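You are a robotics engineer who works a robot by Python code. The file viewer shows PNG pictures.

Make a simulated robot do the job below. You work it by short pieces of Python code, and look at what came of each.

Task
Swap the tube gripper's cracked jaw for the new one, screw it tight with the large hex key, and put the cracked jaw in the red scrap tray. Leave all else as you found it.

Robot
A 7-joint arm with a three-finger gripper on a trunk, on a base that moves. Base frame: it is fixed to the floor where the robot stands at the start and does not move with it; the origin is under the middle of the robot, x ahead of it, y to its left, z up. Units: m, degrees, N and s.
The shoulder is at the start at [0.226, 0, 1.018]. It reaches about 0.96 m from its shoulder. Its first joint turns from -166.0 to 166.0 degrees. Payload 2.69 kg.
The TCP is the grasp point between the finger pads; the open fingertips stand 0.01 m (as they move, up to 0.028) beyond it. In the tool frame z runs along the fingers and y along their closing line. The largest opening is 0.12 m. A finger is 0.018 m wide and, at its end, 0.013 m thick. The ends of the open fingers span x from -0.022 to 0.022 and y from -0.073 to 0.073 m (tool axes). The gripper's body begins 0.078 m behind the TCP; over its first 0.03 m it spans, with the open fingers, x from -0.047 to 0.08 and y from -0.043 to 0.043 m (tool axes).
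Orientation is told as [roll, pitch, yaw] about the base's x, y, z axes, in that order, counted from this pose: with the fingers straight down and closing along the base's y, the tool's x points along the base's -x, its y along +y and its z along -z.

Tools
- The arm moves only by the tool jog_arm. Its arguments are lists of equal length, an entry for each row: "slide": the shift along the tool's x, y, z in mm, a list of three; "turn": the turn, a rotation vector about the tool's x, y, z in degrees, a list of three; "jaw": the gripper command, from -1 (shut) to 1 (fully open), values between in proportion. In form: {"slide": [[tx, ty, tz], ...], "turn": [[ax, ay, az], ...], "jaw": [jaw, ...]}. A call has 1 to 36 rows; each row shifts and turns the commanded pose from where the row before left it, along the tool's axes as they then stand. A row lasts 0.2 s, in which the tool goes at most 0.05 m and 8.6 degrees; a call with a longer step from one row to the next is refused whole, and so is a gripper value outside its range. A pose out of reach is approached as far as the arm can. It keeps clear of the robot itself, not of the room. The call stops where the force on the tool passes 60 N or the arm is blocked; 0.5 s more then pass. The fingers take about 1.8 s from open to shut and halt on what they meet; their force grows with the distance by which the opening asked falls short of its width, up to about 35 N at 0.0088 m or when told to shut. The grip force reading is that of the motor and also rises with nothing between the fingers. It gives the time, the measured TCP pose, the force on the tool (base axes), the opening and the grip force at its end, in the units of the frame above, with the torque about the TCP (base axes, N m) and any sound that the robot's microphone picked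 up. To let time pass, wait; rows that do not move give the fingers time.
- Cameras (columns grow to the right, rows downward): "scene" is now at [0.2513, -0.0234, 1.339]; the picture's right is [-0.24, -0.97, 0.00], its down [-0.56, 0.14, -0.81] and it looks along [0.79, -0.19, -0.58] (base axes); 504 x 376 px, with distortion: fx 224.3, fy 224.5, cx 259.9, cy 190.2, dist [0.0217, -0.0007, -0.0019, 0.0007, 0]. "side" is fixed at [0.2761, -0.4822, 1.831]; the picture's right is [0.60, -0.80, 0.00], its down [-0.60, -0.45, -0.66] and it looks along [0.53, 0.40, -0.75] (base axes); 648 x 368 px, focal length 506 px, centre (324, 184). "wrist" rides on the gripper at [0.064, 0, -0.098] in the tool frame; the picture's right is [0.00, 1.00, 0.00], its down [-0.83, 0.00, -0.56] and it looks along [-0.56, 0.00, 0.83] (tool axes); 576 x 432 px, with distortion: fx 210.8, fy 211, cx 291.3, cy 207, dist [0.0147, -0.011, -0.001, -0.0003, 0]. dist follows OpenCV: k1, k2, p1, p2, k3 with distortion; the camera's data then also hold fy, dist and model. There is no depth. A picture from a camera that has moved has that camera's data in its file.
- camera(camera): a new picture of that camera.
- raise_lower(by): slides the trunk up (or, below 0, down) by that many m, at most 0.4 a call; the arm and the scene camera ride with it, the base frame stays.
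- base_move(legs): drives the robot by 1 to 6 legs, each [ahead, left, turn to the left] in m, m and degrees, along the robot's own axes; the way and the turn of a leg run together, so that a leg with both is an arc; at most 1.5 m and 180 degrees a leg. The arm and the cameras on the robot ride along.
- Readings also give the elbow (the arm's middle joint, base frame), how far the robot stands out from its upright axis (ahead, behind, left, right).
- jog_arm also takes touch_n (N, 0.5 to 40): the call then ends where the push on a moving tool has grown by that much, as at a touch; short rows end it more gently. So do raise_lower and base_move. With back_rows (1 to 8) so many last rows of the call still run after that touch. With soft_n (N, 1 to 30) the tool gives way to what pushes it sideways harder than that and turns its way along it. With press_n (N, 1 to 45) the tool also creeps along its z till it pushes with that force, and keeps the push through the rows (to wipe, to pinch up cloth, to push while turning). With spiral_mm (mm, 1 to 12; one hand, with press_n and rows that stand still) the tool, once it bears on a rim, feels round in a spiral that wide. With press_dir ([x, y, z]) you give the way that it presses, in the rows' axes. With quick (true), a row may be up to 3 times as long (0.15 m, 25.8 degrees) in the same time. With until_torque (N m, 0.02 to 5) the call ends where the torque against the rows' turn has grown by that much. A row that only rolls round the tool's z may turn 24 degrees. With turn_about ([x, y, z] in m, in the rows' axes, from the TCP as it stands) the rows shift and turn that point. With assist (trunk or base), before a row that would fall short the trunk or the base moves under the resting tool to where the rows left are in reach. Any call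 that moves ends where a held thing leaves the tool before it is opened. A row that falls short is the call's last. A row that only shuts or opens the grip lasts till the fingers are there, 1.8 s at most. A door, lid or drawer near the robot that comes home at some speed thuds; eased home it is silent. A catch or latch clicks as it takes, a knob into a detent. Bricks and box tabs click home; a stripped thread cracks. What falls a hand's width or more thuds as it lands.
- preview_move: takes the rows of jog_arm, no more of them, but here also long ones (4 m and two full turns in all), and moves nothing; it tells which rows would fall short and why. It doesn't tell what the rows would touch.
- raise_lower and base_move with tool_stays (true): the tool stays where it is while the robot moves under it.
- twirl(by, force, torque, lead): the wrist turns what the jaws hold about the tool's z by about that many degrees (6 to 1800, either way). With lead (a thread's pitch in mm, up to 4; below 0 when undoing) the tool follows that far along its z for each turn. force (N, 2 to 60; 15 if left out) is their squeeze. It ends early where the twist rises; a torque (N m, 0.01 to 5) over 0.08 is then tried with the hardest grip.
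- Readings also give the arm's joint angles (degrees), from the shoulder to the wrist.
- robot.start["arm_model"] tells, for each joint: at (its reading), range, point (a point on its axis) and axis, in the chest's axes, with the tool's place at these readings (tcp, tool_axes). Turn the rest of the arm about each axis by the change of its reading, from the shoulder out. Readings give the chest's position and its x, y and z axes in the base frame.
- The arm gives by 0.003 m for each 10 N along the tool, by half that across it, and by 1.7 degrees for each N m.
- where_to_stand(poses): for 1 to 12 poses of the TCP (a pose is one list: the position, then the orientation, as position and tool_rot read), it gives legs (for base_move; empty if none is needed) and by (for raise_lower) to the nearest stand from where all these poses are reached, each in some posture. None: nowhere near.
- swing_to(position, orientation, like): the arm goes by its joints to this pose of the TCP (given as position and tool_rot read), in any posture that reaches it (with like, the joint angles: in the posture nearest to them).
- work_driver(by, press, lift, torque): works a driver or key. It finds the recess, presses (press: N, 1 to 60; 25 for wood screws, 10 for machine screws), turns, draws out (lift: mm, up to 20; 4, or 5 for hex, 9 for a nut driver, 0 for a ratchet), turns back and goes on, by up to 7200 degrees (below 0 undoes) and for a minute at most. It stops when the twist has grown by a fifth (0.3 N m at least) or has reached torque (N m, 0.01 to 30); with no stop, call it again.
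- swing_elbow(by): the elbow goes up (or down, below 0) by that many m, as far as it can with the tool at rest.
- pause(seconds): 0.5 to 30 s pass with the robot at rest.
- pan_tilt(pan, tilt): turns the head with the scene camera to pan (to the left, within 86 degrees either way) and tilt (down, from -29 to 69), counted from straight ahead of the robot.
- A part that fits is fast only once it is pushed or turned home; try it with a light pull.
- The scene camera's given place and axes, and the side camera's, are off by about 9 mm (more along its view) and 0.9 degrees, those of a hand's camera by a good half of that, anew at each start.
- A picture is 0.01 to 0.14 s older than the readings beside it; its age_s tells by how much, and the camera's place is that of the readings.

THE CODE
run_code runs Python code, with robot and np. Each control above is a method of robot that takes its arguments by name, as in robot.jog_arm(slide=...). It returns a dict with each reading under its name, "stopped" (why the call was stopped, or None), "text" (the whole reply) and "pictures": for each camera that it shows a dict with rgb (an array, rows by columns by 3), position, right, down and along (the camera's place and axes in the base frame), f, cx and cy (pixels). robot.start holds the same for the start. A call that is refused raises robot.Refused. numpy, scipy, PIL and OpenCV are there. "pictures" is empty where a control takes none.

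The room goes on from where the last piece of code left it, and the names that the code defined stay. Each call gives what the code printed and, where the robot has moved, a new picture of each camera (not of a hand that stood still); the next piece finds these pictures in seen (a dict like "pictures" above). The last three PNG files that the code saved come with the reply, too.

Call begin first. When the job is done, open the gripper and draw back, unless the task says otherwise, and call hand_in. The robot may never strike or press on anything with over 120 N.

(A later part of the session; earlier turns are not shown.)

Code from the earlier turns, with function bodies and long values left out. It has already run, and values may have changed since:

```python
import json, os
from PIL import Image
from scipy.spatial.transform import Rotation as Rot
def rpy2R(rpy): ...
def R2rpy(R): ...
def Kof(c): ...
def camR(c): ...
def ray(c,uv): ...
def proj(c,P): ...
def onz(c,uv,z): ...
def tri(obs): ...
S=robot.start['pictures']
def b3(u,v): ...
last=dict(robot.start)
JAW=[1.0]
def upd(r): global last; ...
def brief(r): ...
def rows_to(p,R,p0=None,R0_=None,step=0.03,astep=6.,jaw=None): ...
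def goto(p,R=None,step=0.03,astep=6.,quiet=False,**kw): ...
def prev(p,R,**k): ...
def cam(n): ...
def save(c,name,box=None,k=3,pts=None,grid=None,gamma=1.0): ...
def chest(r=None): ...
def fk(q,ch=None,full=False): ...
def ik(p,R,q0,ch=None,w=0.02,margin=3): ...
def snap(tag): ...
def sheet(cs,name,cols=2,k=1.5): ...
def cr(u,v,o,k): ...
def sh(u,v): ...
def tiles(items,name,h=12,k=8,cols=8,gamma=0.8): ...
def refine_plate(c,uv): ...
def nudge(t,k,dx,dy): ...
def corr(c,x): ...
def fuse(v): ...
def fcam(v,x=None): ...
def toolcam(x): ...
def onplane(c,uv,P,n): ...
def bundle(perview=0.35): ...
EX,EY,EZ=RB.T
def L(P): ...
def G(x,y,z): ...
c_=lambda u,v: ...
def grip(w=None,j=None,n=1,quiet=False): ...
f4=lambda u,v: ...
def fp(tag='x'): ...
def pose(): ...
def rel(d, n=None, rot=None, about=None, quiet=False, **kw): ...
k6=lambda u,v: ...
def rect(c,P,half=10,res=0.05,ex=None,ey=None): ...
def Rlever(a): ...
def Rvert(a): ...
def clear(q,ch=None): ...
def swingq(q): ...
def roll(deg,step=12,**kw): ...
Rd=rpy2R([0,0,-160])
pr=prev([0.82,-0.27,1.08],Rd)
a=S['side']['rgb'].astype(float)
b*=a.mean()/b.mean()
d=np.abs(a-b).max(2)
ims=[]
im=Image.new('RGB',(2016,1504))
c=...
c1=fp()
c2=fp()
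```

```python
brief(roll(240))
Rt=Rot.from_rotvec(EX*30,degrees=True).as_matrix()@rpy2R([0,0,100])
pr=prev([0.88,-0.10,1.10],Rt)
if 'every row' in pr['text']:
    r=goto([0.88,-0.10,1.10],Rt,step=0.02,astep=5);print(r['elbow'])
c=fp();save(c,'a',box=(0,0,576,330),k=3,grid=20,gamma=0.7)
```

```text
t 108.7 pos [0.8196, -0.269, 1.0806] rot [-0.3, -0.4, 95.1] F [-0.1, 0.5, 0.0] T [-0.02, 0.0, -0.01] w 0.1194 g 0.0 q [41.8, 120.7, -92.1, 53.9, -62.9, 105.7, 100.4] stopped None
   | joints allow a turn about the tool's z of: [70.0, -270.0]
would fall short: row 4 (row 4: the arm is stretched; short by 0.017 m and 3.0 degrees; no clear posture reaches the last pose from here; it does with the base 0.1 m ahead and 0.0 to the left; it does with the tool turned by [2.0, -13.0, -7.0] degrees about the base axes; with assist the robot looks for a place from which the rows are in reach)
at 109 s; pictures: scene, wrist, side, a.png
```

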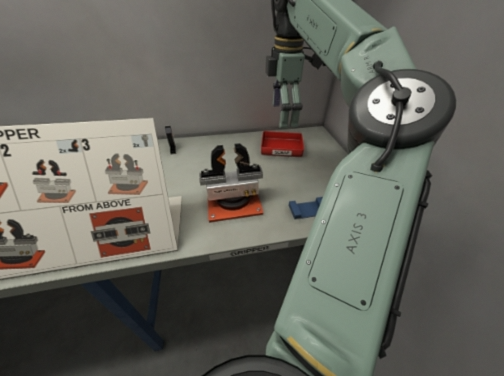

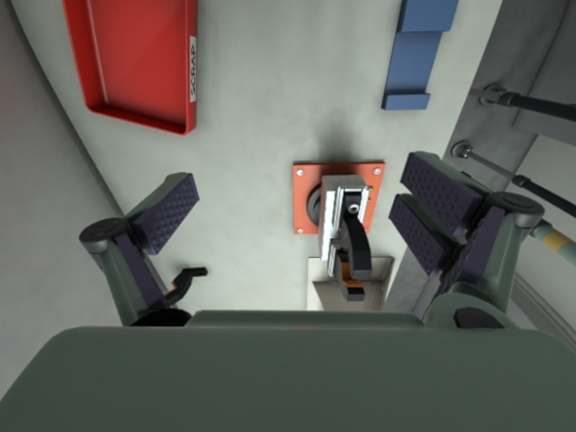

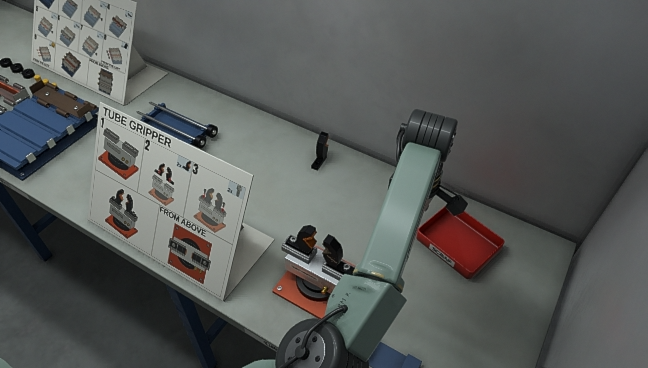

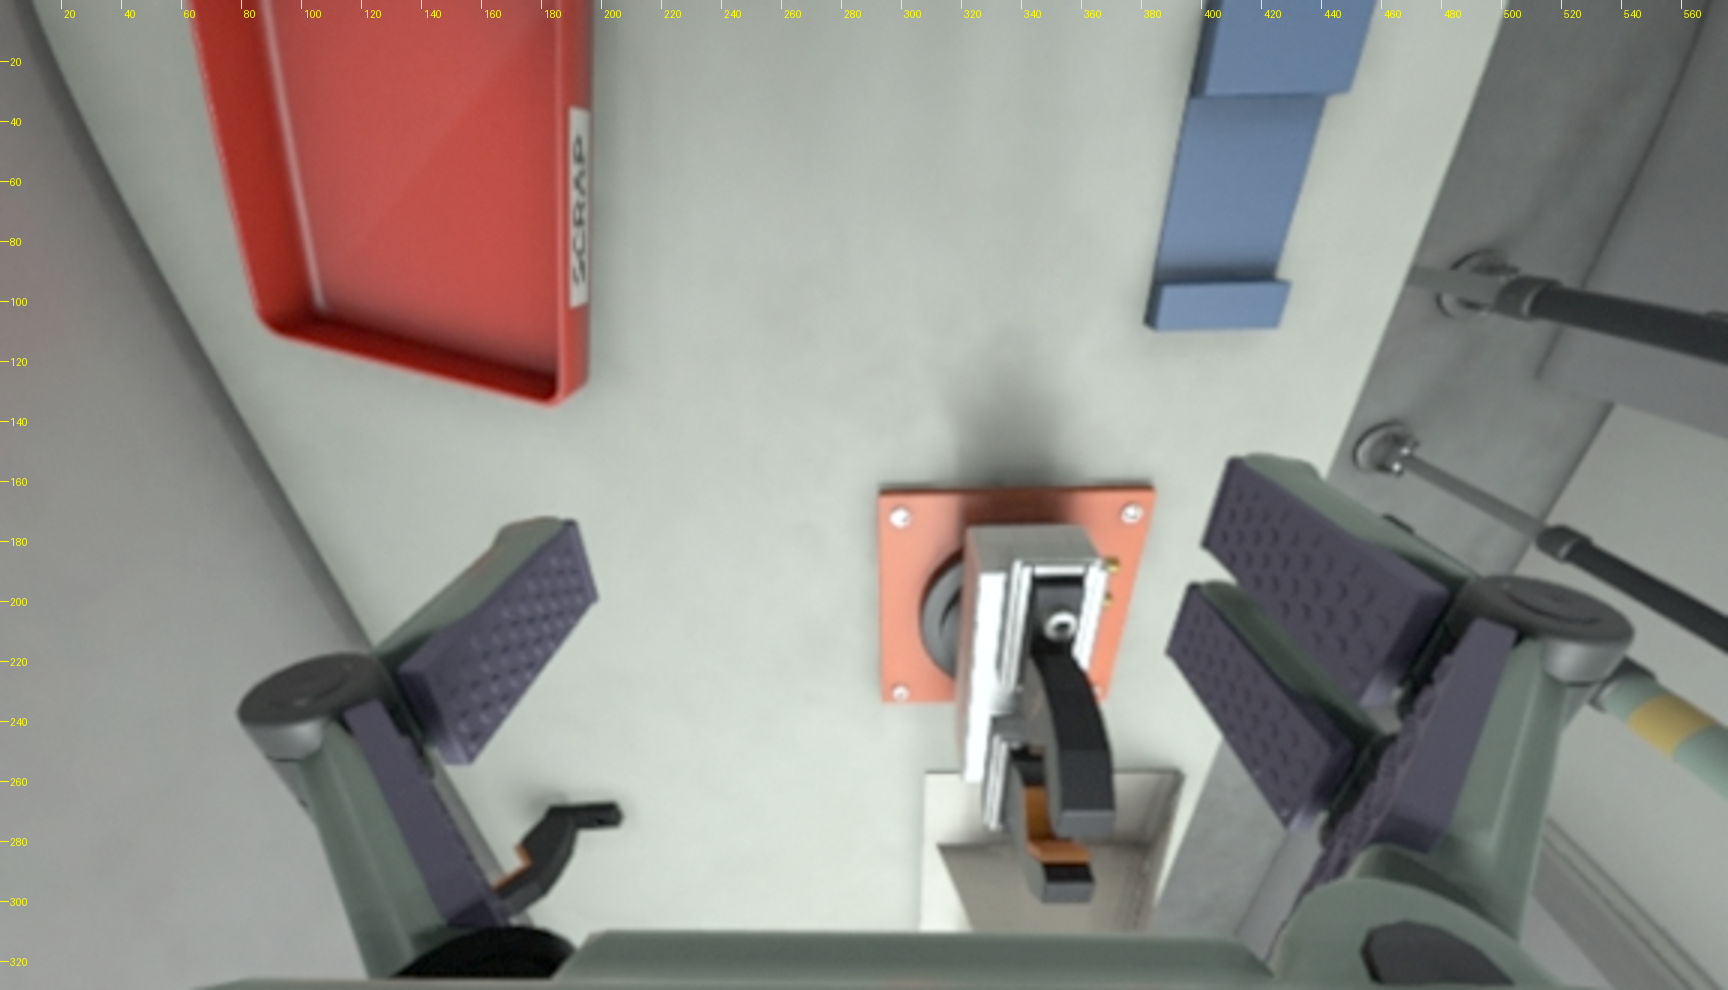

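```python
Rt=Rot.from_rotvec(EX*30-EY*12,degrees=True).as_matrix()@rpy2R([0,0,100])
pr=prev([0.88,-0.10,1.10],Rt)
if 'every row' in pr['text']:
    r=goto([0.88,-0.10,1.10],Rt,step=0.02,astep=5);print(r['elbow'])
c=fp();save(c,'a',box=(130,100,460,330),k=5,grid=20,gamma=0.7)
```

```text
every row is in reach
t 111.3 pos [0.8812, -0.0991, 1.1002] rot [-14.7, -28.7, 104.0] F [-0.1, -0.2, -0.1] T [-0.01, 0.02, 0.0] w 0.1194 g 0.1 q [32.4, 112.7, -81.3, 48.0, -52.2, 91.7, 104.6] stopped None
   | joints allow a turn about the tool's z of: [70.0, -280.0]
[0.5211, -0.2984, 1.1618]
at 111 s; pictures: scene, wrist, side, a.png
```

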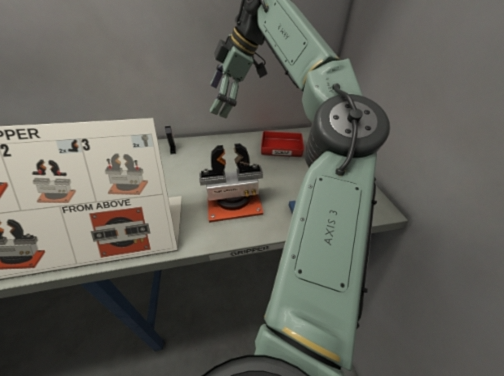

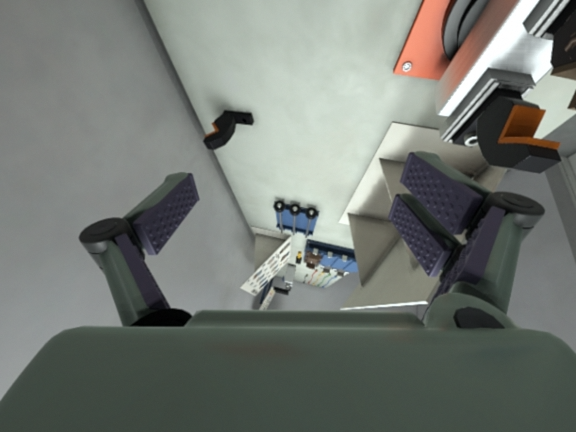

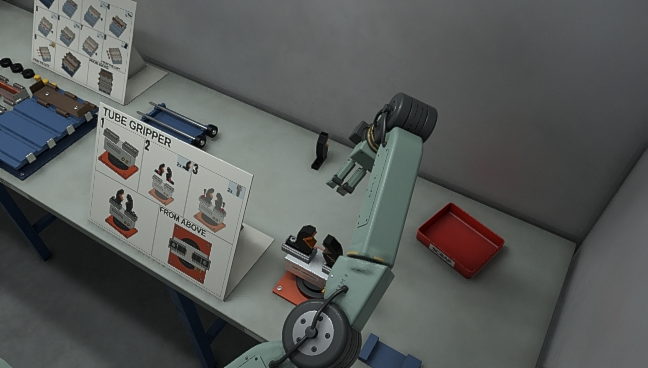

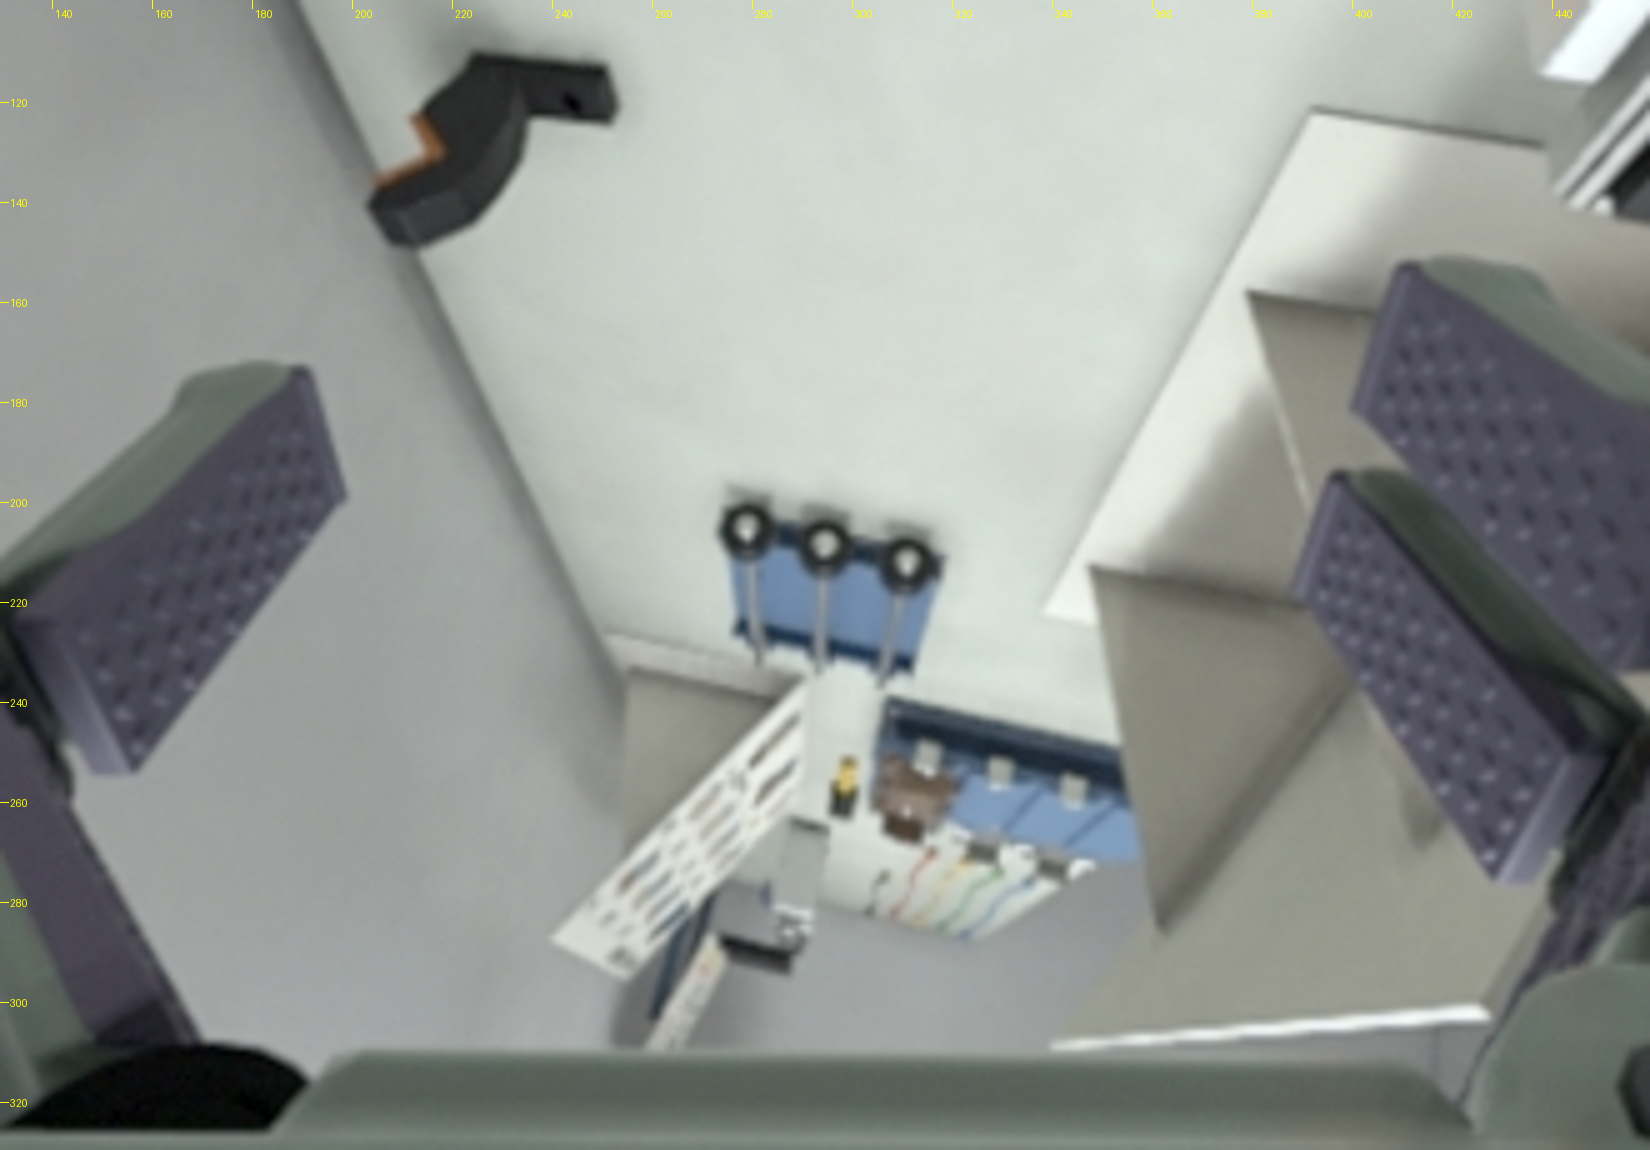

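```python
NJV=[c]
goto([0.80,-0.25,1.09],[0,0,120],step=0.02,astep=5,quiet=True)
pr=prev([0.60,-0.28,1.06],[0,0,170])
r=goto([0.60,-0.28,1.06],[0,0,170],step=0.02,astep=5);print(r['elbow'])
grip(0.0,n=2,quiet=True)
c=fp();save(c,'a',box=(0,0,576,330),k=3,grid=20,gamma=0.7)
```

```text
every row is in reach
t 116.2 pos [0.6006, -0.2798, 1.0603] rot [0.3, 0.3, 169.9] F [0.5, 0.0, 0.0] T [0.02, 0.0, -0.04] w 0.1194 g 0.1 q [78.8, 111.5, -61.5, 107.4, -59.9, 108.4, 49.1] stopped None
   | joints allow a turn about the tool's z of: [10.0, -220.0]
[0.3204, -0.4697, 1.1649]
at 118 s; pictures: scene, wrist, side, a.png
```

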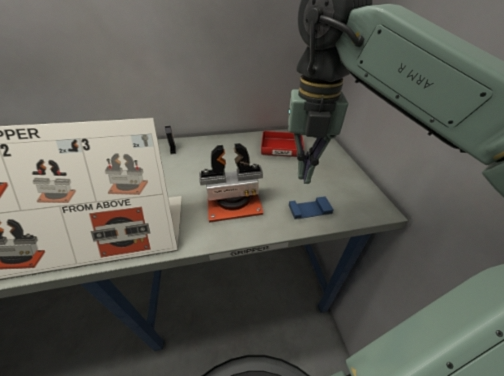

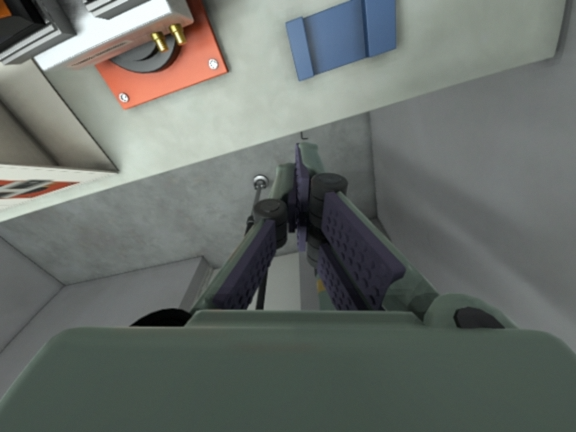

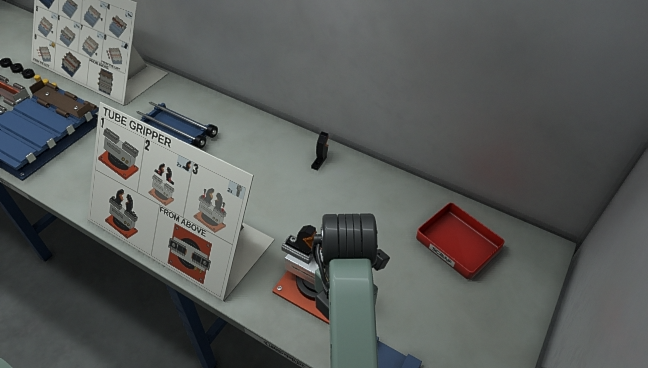

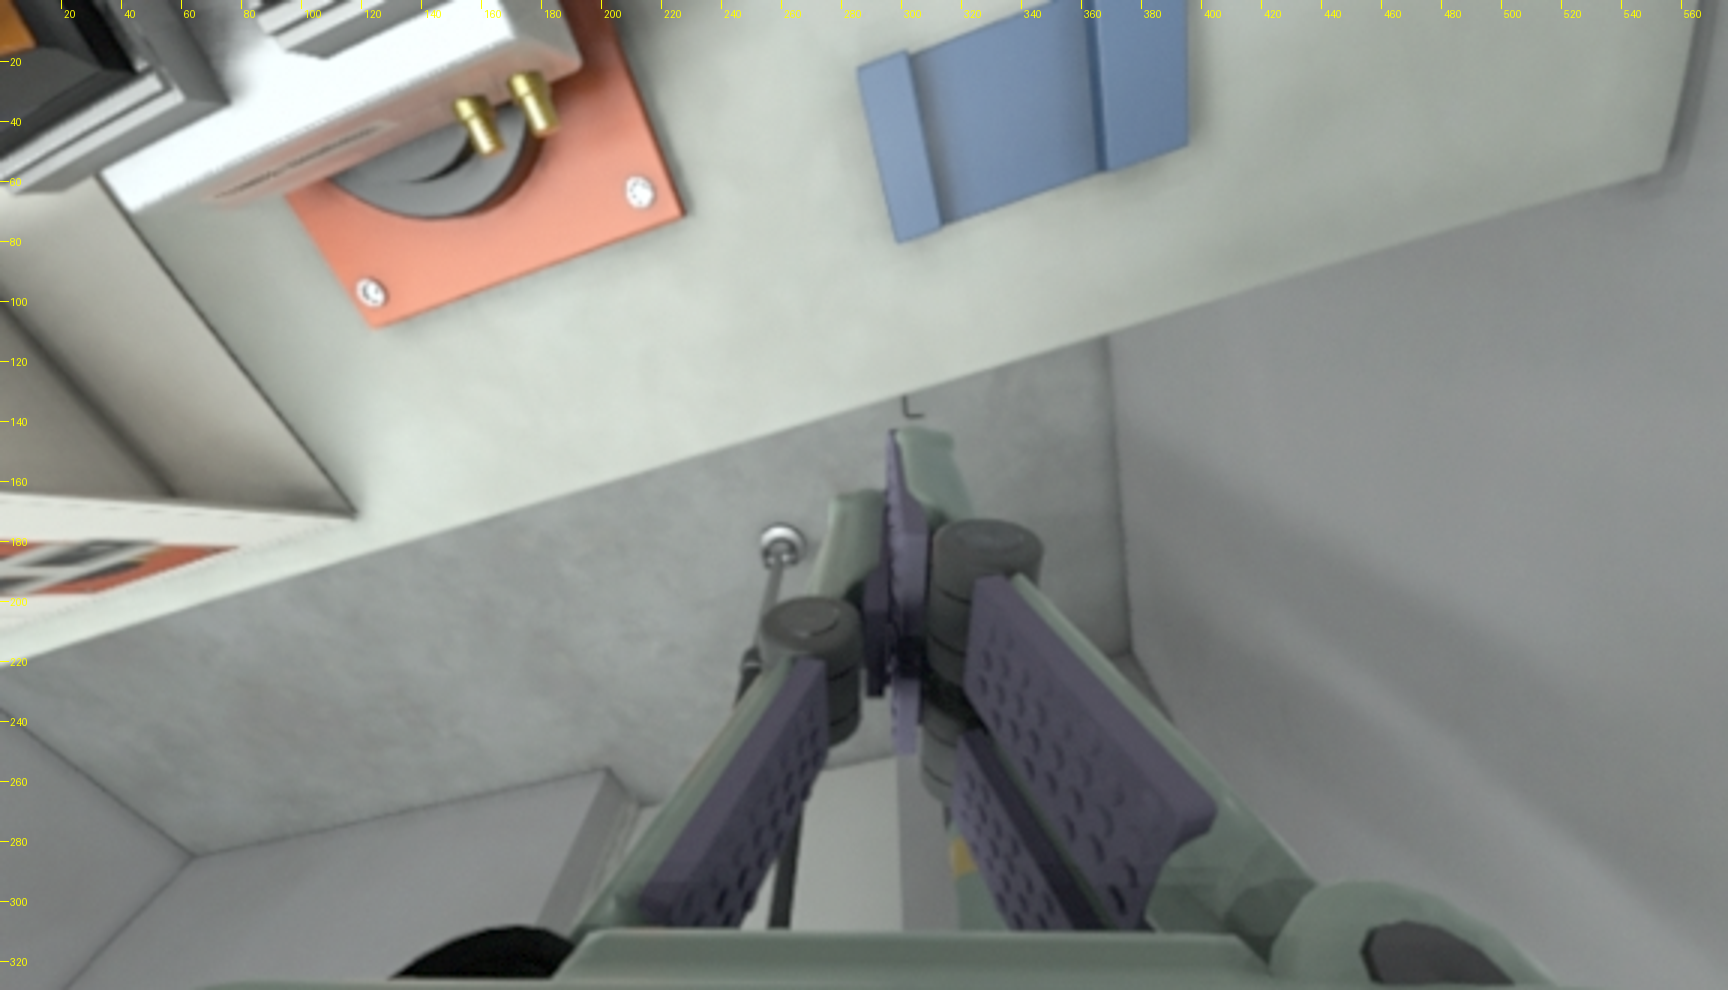

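```python
print(onz(c,(301.5,138),0.003),onz(c,(307,138),0.003),onz(c,(300.7,131.5),0.003),'foot',onz(c,(260,181),0.01))
print('wall',onz(c,(369,112),0),onz(c,(376,217),0),'back',onz(c,(64,285),0),onz(c,(203,256),0))
grip(j=1,n=2,quiet=True)
r=goto([0.52,-0.28,1.02],[0,0,170],step=0.02,astep=5);print(r['elbow'],r['robot x, y, heading'],r['stands out'])
c=fp();save(c,'a',box=(170,60,430,320),k=5,grid=20,gamma=0.8)
```

```text
[ 0.3288 -0.2864  0.003 ] [ 0.3237 -0.3158  0.003 ] [ 0.3633 -0.2871  0.003 ] foot [ 0.1194 -0.0006  0.01  ]
wall [ 0.3973 -0.6434  0.    ] [-0.2878 -0.7116  0.    ] back [-0.5816  1.9653  0.    ] [-0.4438  0.6071  0.    ]
t 121.8 pos [0.5206, -0.2803, 1.0209] rot [-0.2, 0.1, 169.9] F [-0.5, -0.3, 1.0] T [0.0, -0.01, -0.04] w 0.1201 g 0.0 q [92.5, 109.1, -57.9, 124.0, -55.5, 103.3, 51.3] stopped None
   | joints allow a turn about the tool's z of: [10.0, -230.0]
[0.2409, -0.4863, 1.1535] [0.0004, -0.1463, -0.1] [0.608, 0.306, 0.306, 0.412]
at 122 s; pictures: scene, wrist, side, a.png
```

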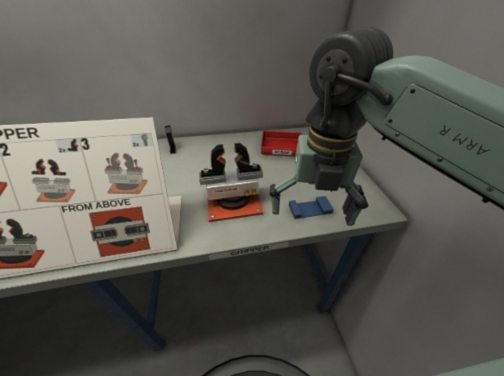

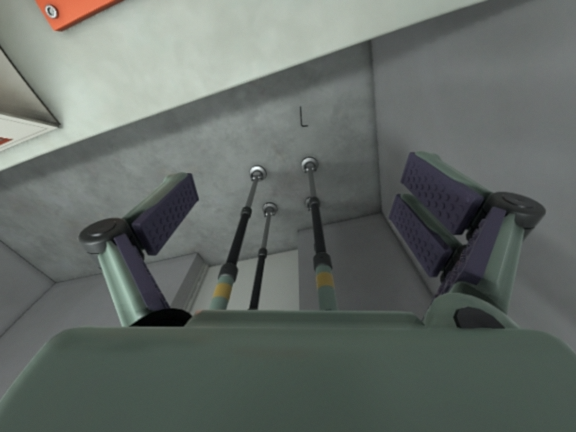

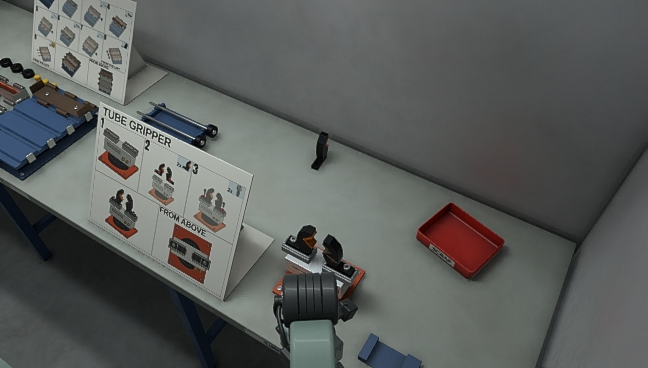

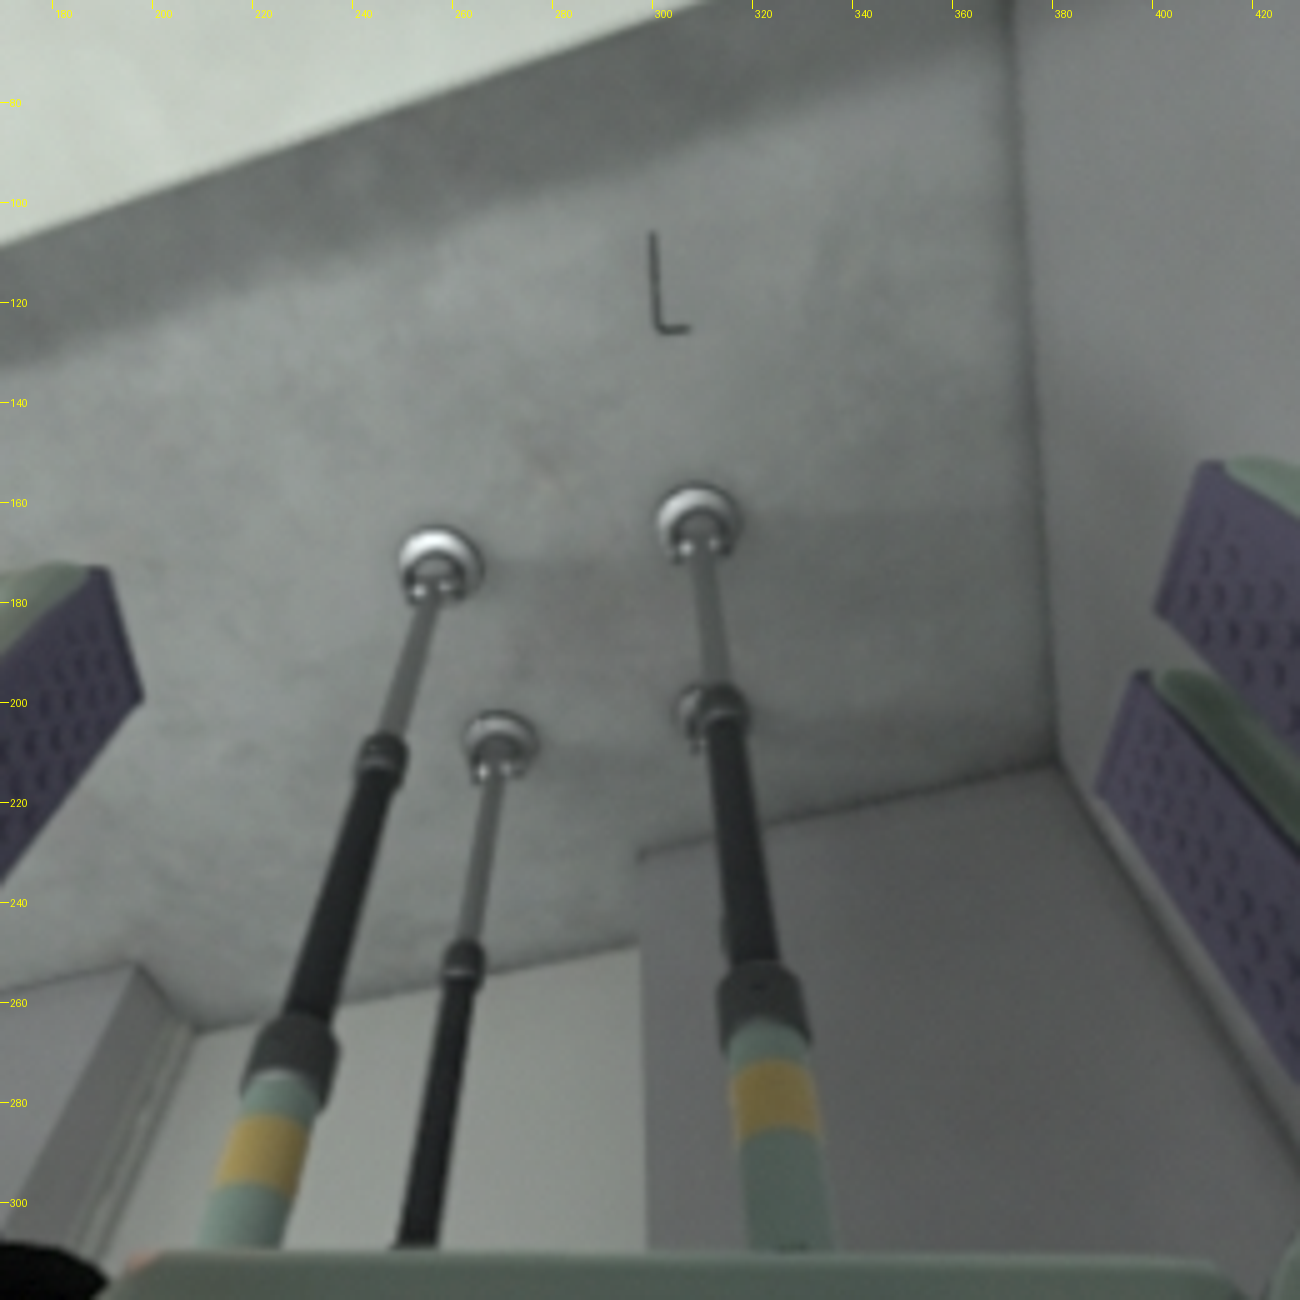

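```python
k5=lambda u,v:cr(u,v,(170,60),5)
KF=dict(tip=onz(c,k5(653,233),0.003),bend=onz(c,k5(659,330),0.003),stip=onz(c,k5(690,328),0.003));print(KF)
print('recess',L(onz(c,k5(640,852),0)),L(onz(c,k5(1058,762),0)),L(onz(c,k5(135,963),0)),L(onz(c,k5(195,1030),0)))
def base():
    x,y,h=last['robot x, y, heading'];return np.array([x,y]),h
def base_to(xy=None,h=None,**kw):
    b,h0=base()
    if xy is not None:
        d=Rot.from_euler('z',-h0,degrees=True).apply([*(np.array(xy[:2])-b),0]);leg=[float(d[0]),float(d[1]),0]
    else: leg=[0,0,float(h-h0)]
    r=upd(robot.base_move(legs=[leg],**kw));brief(r);print('  base',r['robot x, y, heading'],r['stands out'],'tcpL',L(r['position']),'elbL',L(r['elbow']));return r
grip(0.04,n=2,quiet=True);rel([0,0,30],quiet=True)
r=base_to(G(-645,260,0))
if not r['stopped']: r=base_to(h=-28)
if not r['stopped']: r=base_to(G(-650,520,0))
if not r['stopped']: r=base_to(h=-56)
```

```text
{'tip': array([ 0.4146, -0.2928,  0.003 ]), 'bend': array([ 0.3254, -0.2855,  0.003 ]), 'stip': array([ 0.3219, -0.3167,  0.003 ])}
recess [-1081.5   149.   -970.7] [-1081.9  -410.9  -970.7] [-1085.    933.7  -970.7] [-1242.7   919.   -970.7]
t 126.2 pos [0.5889, -0.1344, 1.0506] rot [-0.2, 0.1, 170.0] F [0.6, 0.0, -0.3] T [-0.02, 0.0, 0.03] w 0.0397 g 0.0 q [92.1, 111.2, -55.1, 120.5, -52.7, 105.8, 50.6] stopped None
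  base [0.0687, -0.0061, 0.0] [0.607, 0.306, 0.306, 0.406] tcpL [-144.1   72.7   79.9] elbL [-440.2  -99.7  197.1]
t 127.9 pos [0.4679, -0.364, 1.0498] rot [-0.4, 0.2, 142.1] F [-0.7, -0.2, -0.8] T [0.01, -0.03, -0.02] w 0.0397 g 0.2 q [92.2, 111.1, -55.1, 120.5, -52.7, 105.8, 50.5] stopped None
  base [0.0685, -0.0045, -27.9] [0.607, 0.306, 0.306, 0.407] tcpL [-289.1 -142.5   79.1] elbL [-629.7 -152.8  192.2]
t 130.3 pos [0.4382, -0.1011, 1.0501] rot [-0.1, 0.1, 142.1] F [0.6, 0.1, -0.3] T [0.03, 0.01, 0.01] w 0.0397 g 0.2 q [92.1, 111.2, -55.1, 120.6, -52.7, 105.8, 50.6] stopped None
  base [0.0439, 0.2563, -27.6] [0.608, 0.306, 0.306, 0.406] tcpL [-290.3  122.1   79.4] elbL [-629.   110.1  192.5]
t 132.0 pos [0.2202, -0.25, 1.0504] rot [-0.3, 0.2, 113.6] F [0.1, 0.2, 0.2] T [0.01, -0.06, 0.02] w 0.0397 g 0.2 q [92.2, 111.1, -55.1, 120.5, -52.7, 105.8, 50.5] stopped None
  base [0.0426, 0.2585, -56.4] [0.607, 0.306, 0.306, 0.407] tcpL [-523.1   -2.4   79.7] elbL [-826.9  152.4  193.2]
at 132 s; pictures: scene, wrist, side
```

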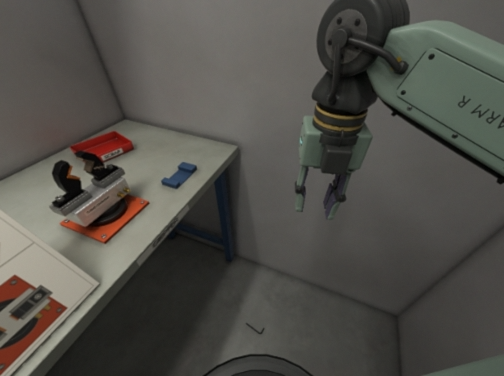

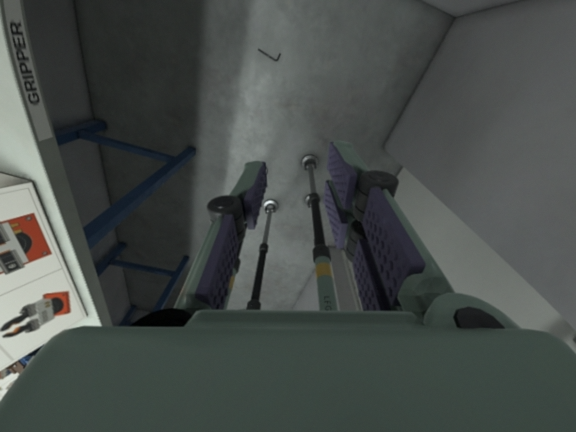

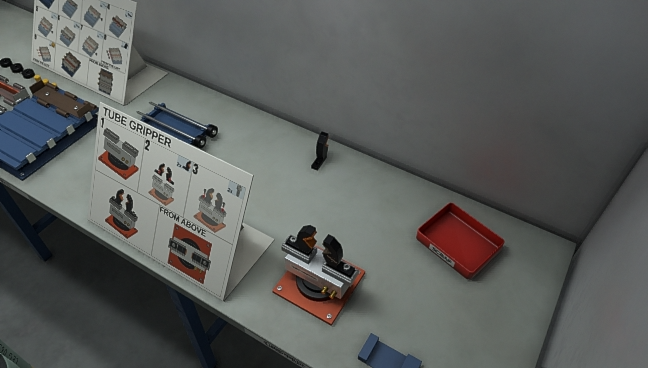

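```python
r=upd(robot.raise_lower(by=-0.3));brief(r)
if not r['stopped']:
    r=upd(robot.raise_lower(by=-0.28));brief(r);print(r['trunk travel left (down, up)'],r['chest position'])
if not r['stopped']:
    pr=prev([0.36,-0.288,0.16],[0,0,175])
    if 'every row' in pr['text']: r=goto([0.36,-0.288,0.16],[0,0,175],step=0.025,astep=5);print(r['elbow'])
F1=fp();save(F1,'a',box=(190,40,400,260),k=5,grid=20,gamma=0.7)
```

```text
t 136.1 pos [0.2211, -0.2488, 0.7501] rot [-0.1, 0.1, 113.6] F [0.4, 0.0, 0.1] T [0.02, -0.04, 0.0] w 0.0397 g 0.0 q [92.2, 111.0, -55.3, 120.8, -52.9, 105.7, 50.6] stopped None
t 138.9 pos [0.2208, -0.249, 0.5677] rot [-0.1, 0.1, 113.6] F [-0.2, 0.1, -0.4] T [0.0, -0.04, 0.0] w 0.0397 g 0.0 q [92.1, 110.9, -55.2, 120.8, -52.9, 105.8, 50.7] stopped None
   | out of reach, approached as far as the arm can: row 1 (row 1: the arm would meet the robot's body; short by 0.097 m and 0.0 degrees)
[-0.111, 0.502] [0.1096, 0.1501, 0.5364]
every row is in reach
t 142.9 pos [0.3613, -0.2865, 0.1595] rot [-0.3, 0.0, 175.3] F [0.5, -0.5, -1.2] T [0.01, 0.04, 0.0] w 0.0397 g 0.1 q [64.6, 83.9, -107.4, 118.9, -103.7, 77.9, 5.1] stopped None
   | joints allow a turn about the tool's z of: [50.0, -180.0]
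[0.0081, -0.2556, 0.4791]
at 143 s; pictures: scene, wrist, side, a.png
```

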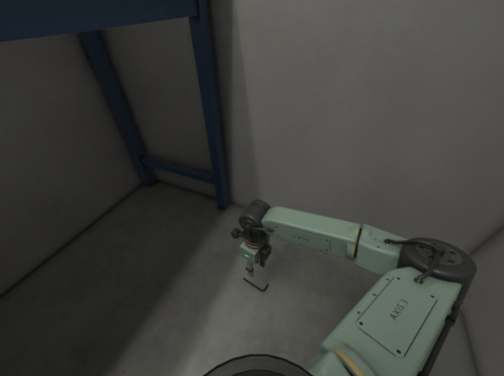

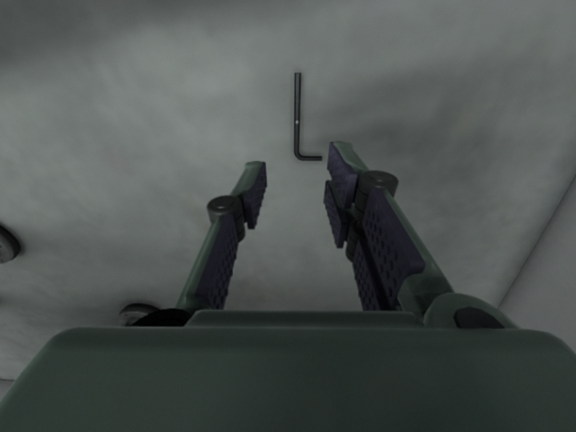

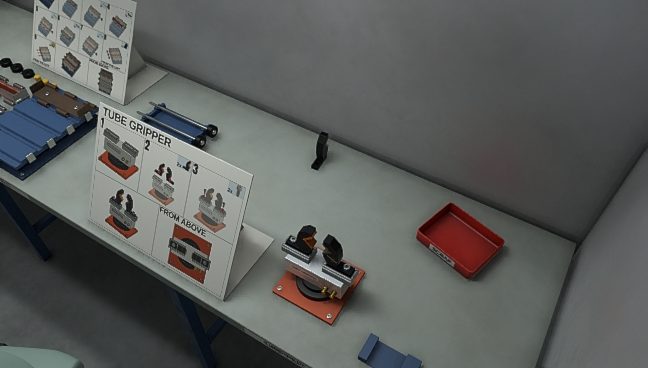

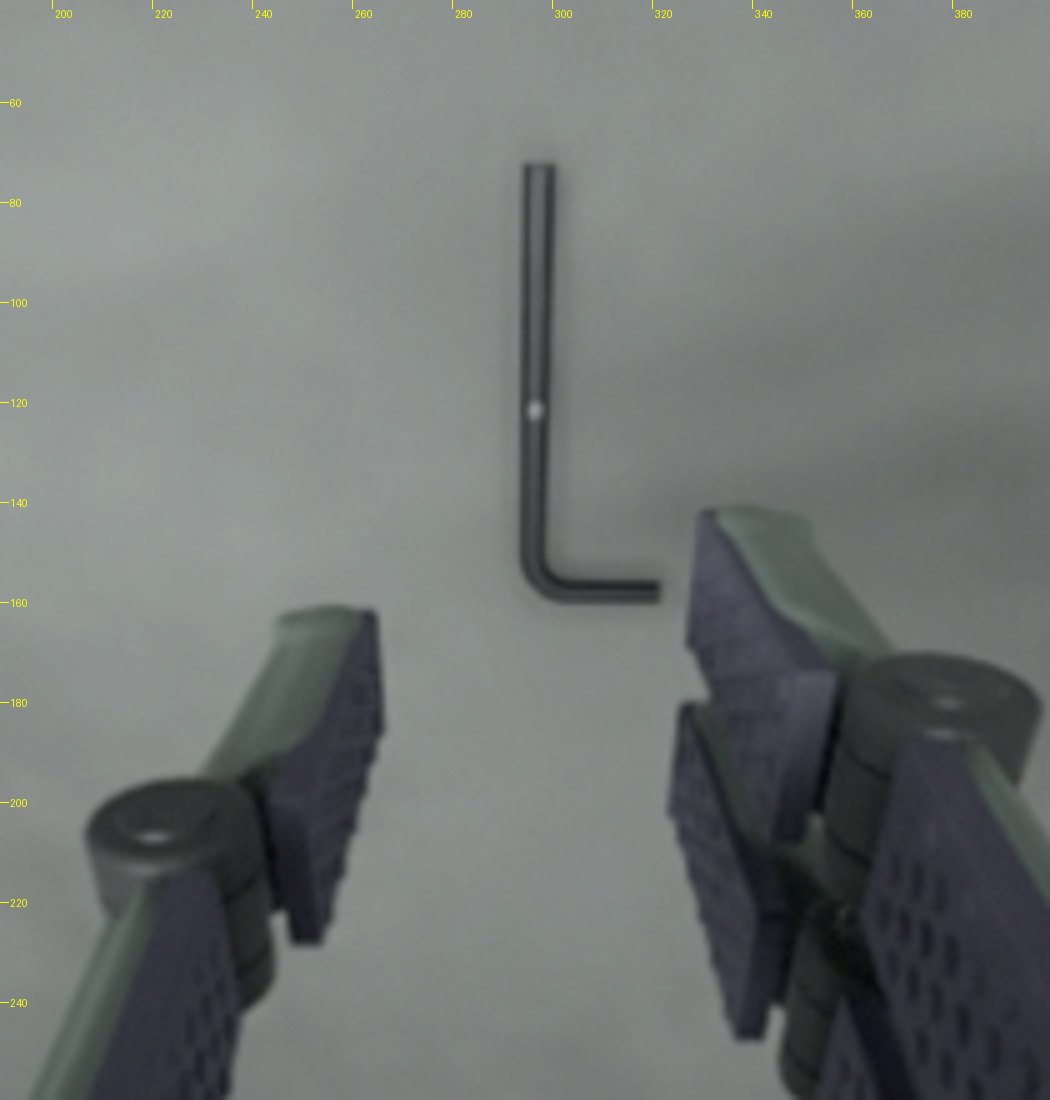

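```python
k5=lambda u,v:cr(u,v,(190,40),5)
t_=onz(F1,k5(540,165),0.003);b_=onz(F1,k5(532,540),0.003);s_=onz(F1,k5(660,592),0.003);print(t_,b_,s_)
u=(t_-b_)/np.linalg.norm(t_-b_);ky=np.degrees(np.arctan2(u[1],u[0]));print(ky)
gp=t_-u*0.051
grip(0.018,n=2,quiet=True)
r=goto([gp[0],gp[1],0.05],[0,0,ky+180],step=0.015);print(r['elbow'])
F2=fp();save(F2,'a',box=(220,60,380,260),k=6,grid=20,gamma=0.7,pts=proj(F2,[t_,b_,s_]))
```

```text
[ 0.4142 -0.2932  0.003 ] [ 0.3366 -0.2863  0.003 ] [ 0.3207 -0.3179  0.003 ]
-5.083718372206969
t 145.7 pos [0.3635, -0.2891, 0.08] rot [0.2, 0.2, 175.4] F [0.0, -0.7, 0.7] T [-0.01, -0.03, 0.02] w 0.0174 g 0.1 q [62.4, 78.4, -115.3, 112.5, -111.5, 71.7, 4.5] stopped stopped in row 8: the arm was blocked (arm near the robot's body); the commanded pose is now the measured one
   | joints allow a turn about the tool's z of: [0.0, -180.0]
   | stops so far: 1
   | stopped in row 8: the arm was blocked (arm near the robot's body); the commanded pose is now the measured one
[0.0229, -0.2517, 0.4405]
at 146 s; pictures: scene, wrist, side, a.png
```

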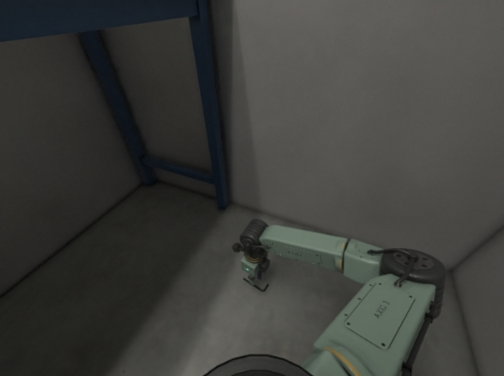

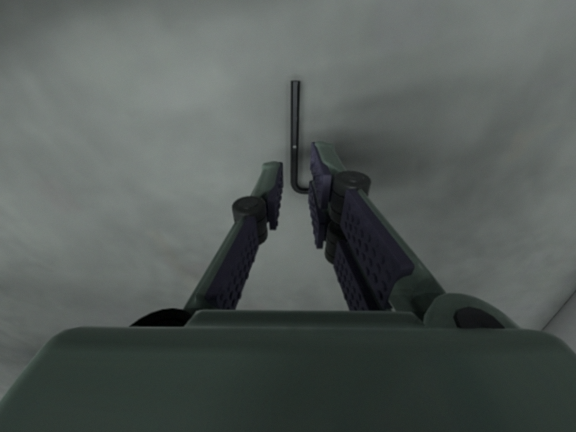

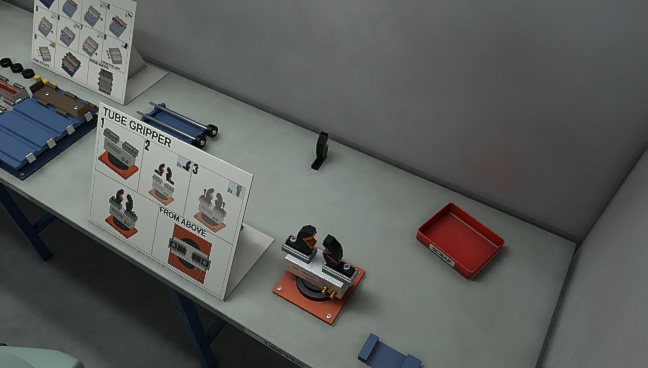

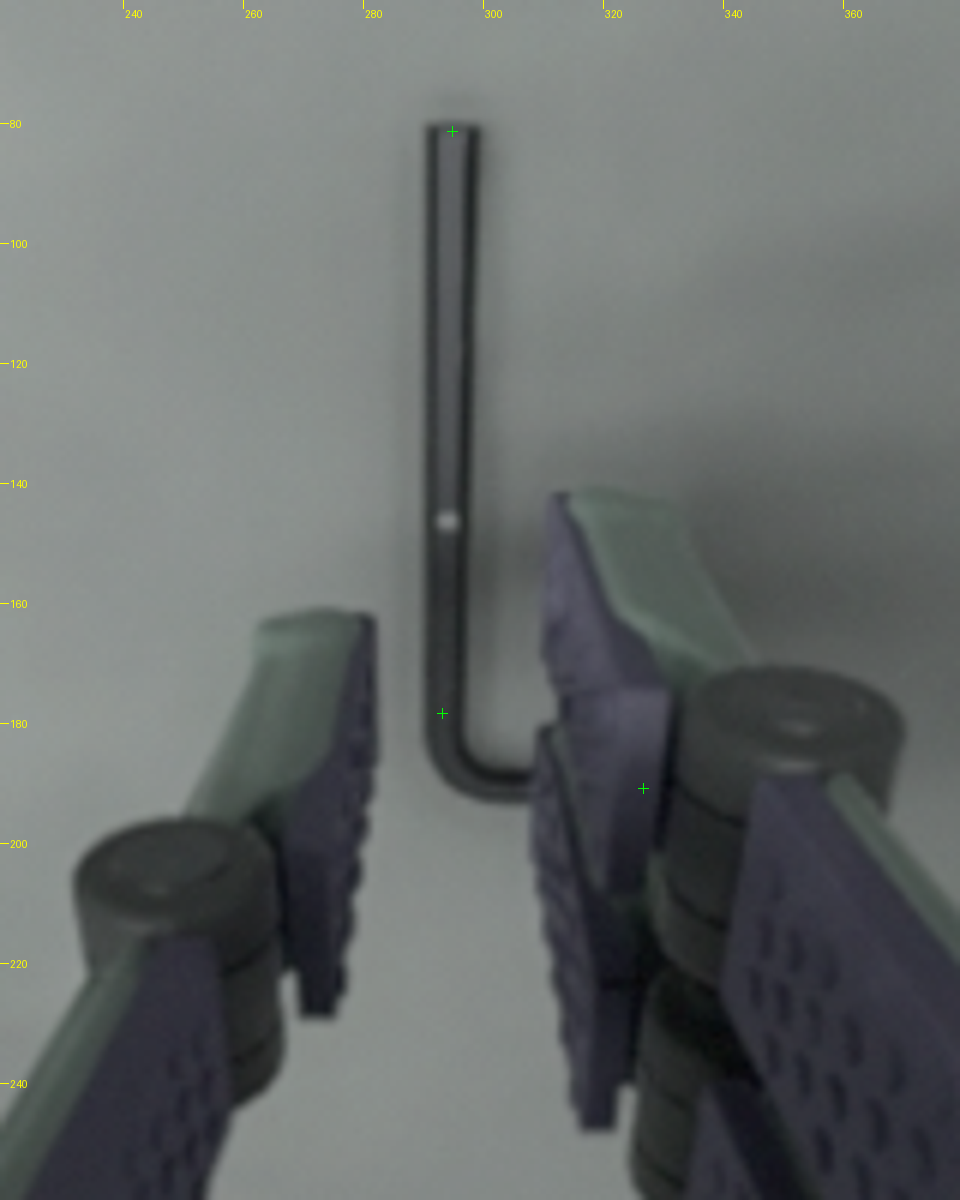

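```python
rel([0,0,50])
r=upd(robot.swing_elbow(by=0.05));brief(r);print(r['elbow'])
r=upd(robot.raise_lower(by=-0.08));brief(r);print(r['trunk travel left (down, up)'],r['chest position'],r['elbow'])
pr=prev([gp[0],gp[1],0.026],[0,0,ky+180])
```

```text
t 147.0 pos [0.3633, -0.2901, 0.1288] rot [0.1, 0.2, 175.2] F [-0.5, -0.2, -0.5] T [-0.01, -0.03, 0.0] w 0.0174 g 0.0 q [63.3, 82.5, -110.9, 116.5, -106.6, 74.8, 5.1] stopped None
   | joints allow a turn about the tool's z of: [40.0, -180.0]
   | stops so far: 1
t 148.0 pos [0.3635, -0.2899, 0.1292] rot [0.1, 0.2, 175.2] F [0.2, -0.1, 0.4] T [0.01, -0.02, -0.01] w 0.0174 g 0.2 q [59.7, 90.0, -116.4, 116.2, -102.5, 66.3, 7.4] stopped None
   | stops so far: 1
[0.0379, -0.2713, 0.514]
t 149.0 pos [0.3636, -0.2897, 0.1108] rot [0.1, 0.2, 175.2] F [0.4, -0.4, -0.2] T [-0.02, 0.02, 0.05] w 0.0174 g 0.0 q [59.8, 90.1, -116.5, 116.3, -102.5, 66.2, 7.5] stopped None
   | out of reach, approached as far as the arm can: row 1 (row 1: the arm would meet the robot's body; short by 0.06 m and 0.0 degrees)
   | stops so far: 1
[-0.088, 0.525] [0.1104, 0.1493, 0.5125] [0.033, -0.2669, 0.4964]
every row is in reach
at 149 s; pictures: scene, wrist, side
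```

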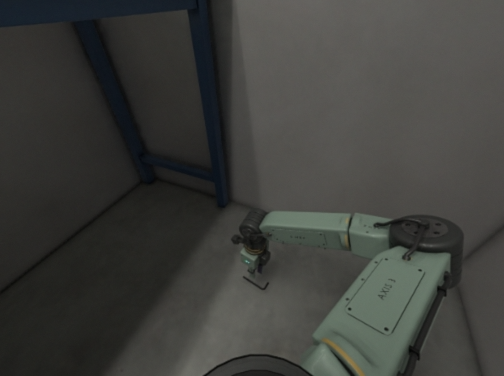

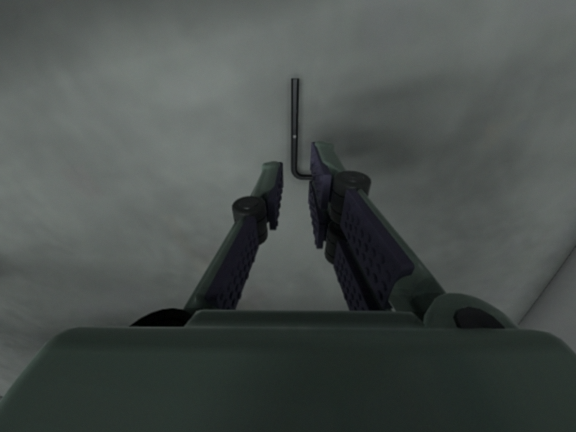

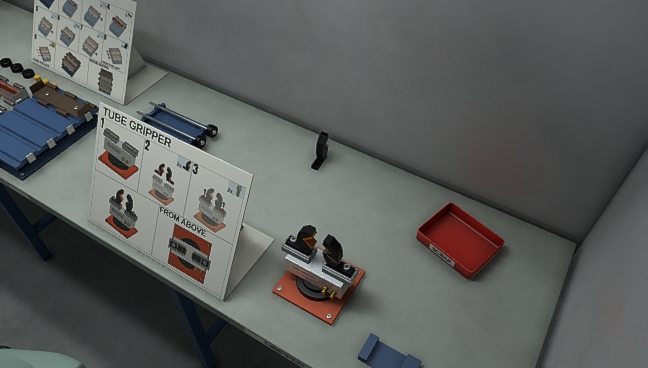

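```python
r=upd(robot.raise_lower(by=0.02));
r=upd(robot.swing_elbow(by=0.06));brief(r);print(r['elbow'])
r=goto([gp[0],gp[1],0.045],[0,0,ky+180],step=0.008);print(r['elbow'])
F2=fp();print(F2['tp'],R2rpy(F2['tR']));save(F2,'a',box=(220,60,380,260),k=6,grid=20,gamma=0.7,pts=proj(F2,[t_,b_,s_]))
```

```text
t 151.0 pos [0.3641, -0.2903, 0.1287] rot [0.0, 0.3, 175.2] F [-0.8, -0.5, -0.5] T [-0.01, 0.01, 0.03] w 0.0174 g 0.0 q [53.7, 100.1, -124.4, 116.2, -96.3, 54.5, 9.7] stopped None
   | stops so far: 1
[0.0685, -0.2759, 0.5765]
t 153.5 pos [0.3642, -0.2884, 0.0455] rot [0.0, 0.2, 175.3] F [-0.3, -0.2, 0.1] T [-0.01, -0.01, -0.01] w 0.0174 g 0.2 q [50.3, 90.9, -131.5, 108.4, -104.6, 50.5, 11.4] stopped None
   | joints allow a turn about the tool's z of: [130.0, -190.0]
   | stops so far: 1
[0.0856, -0.2866, 0.5149]
[ 0.3639 -0.2888  0.0451] [  0.014    0.215  175.2381]
at 153 s; pictures: scene, wrist, side, a.png
```

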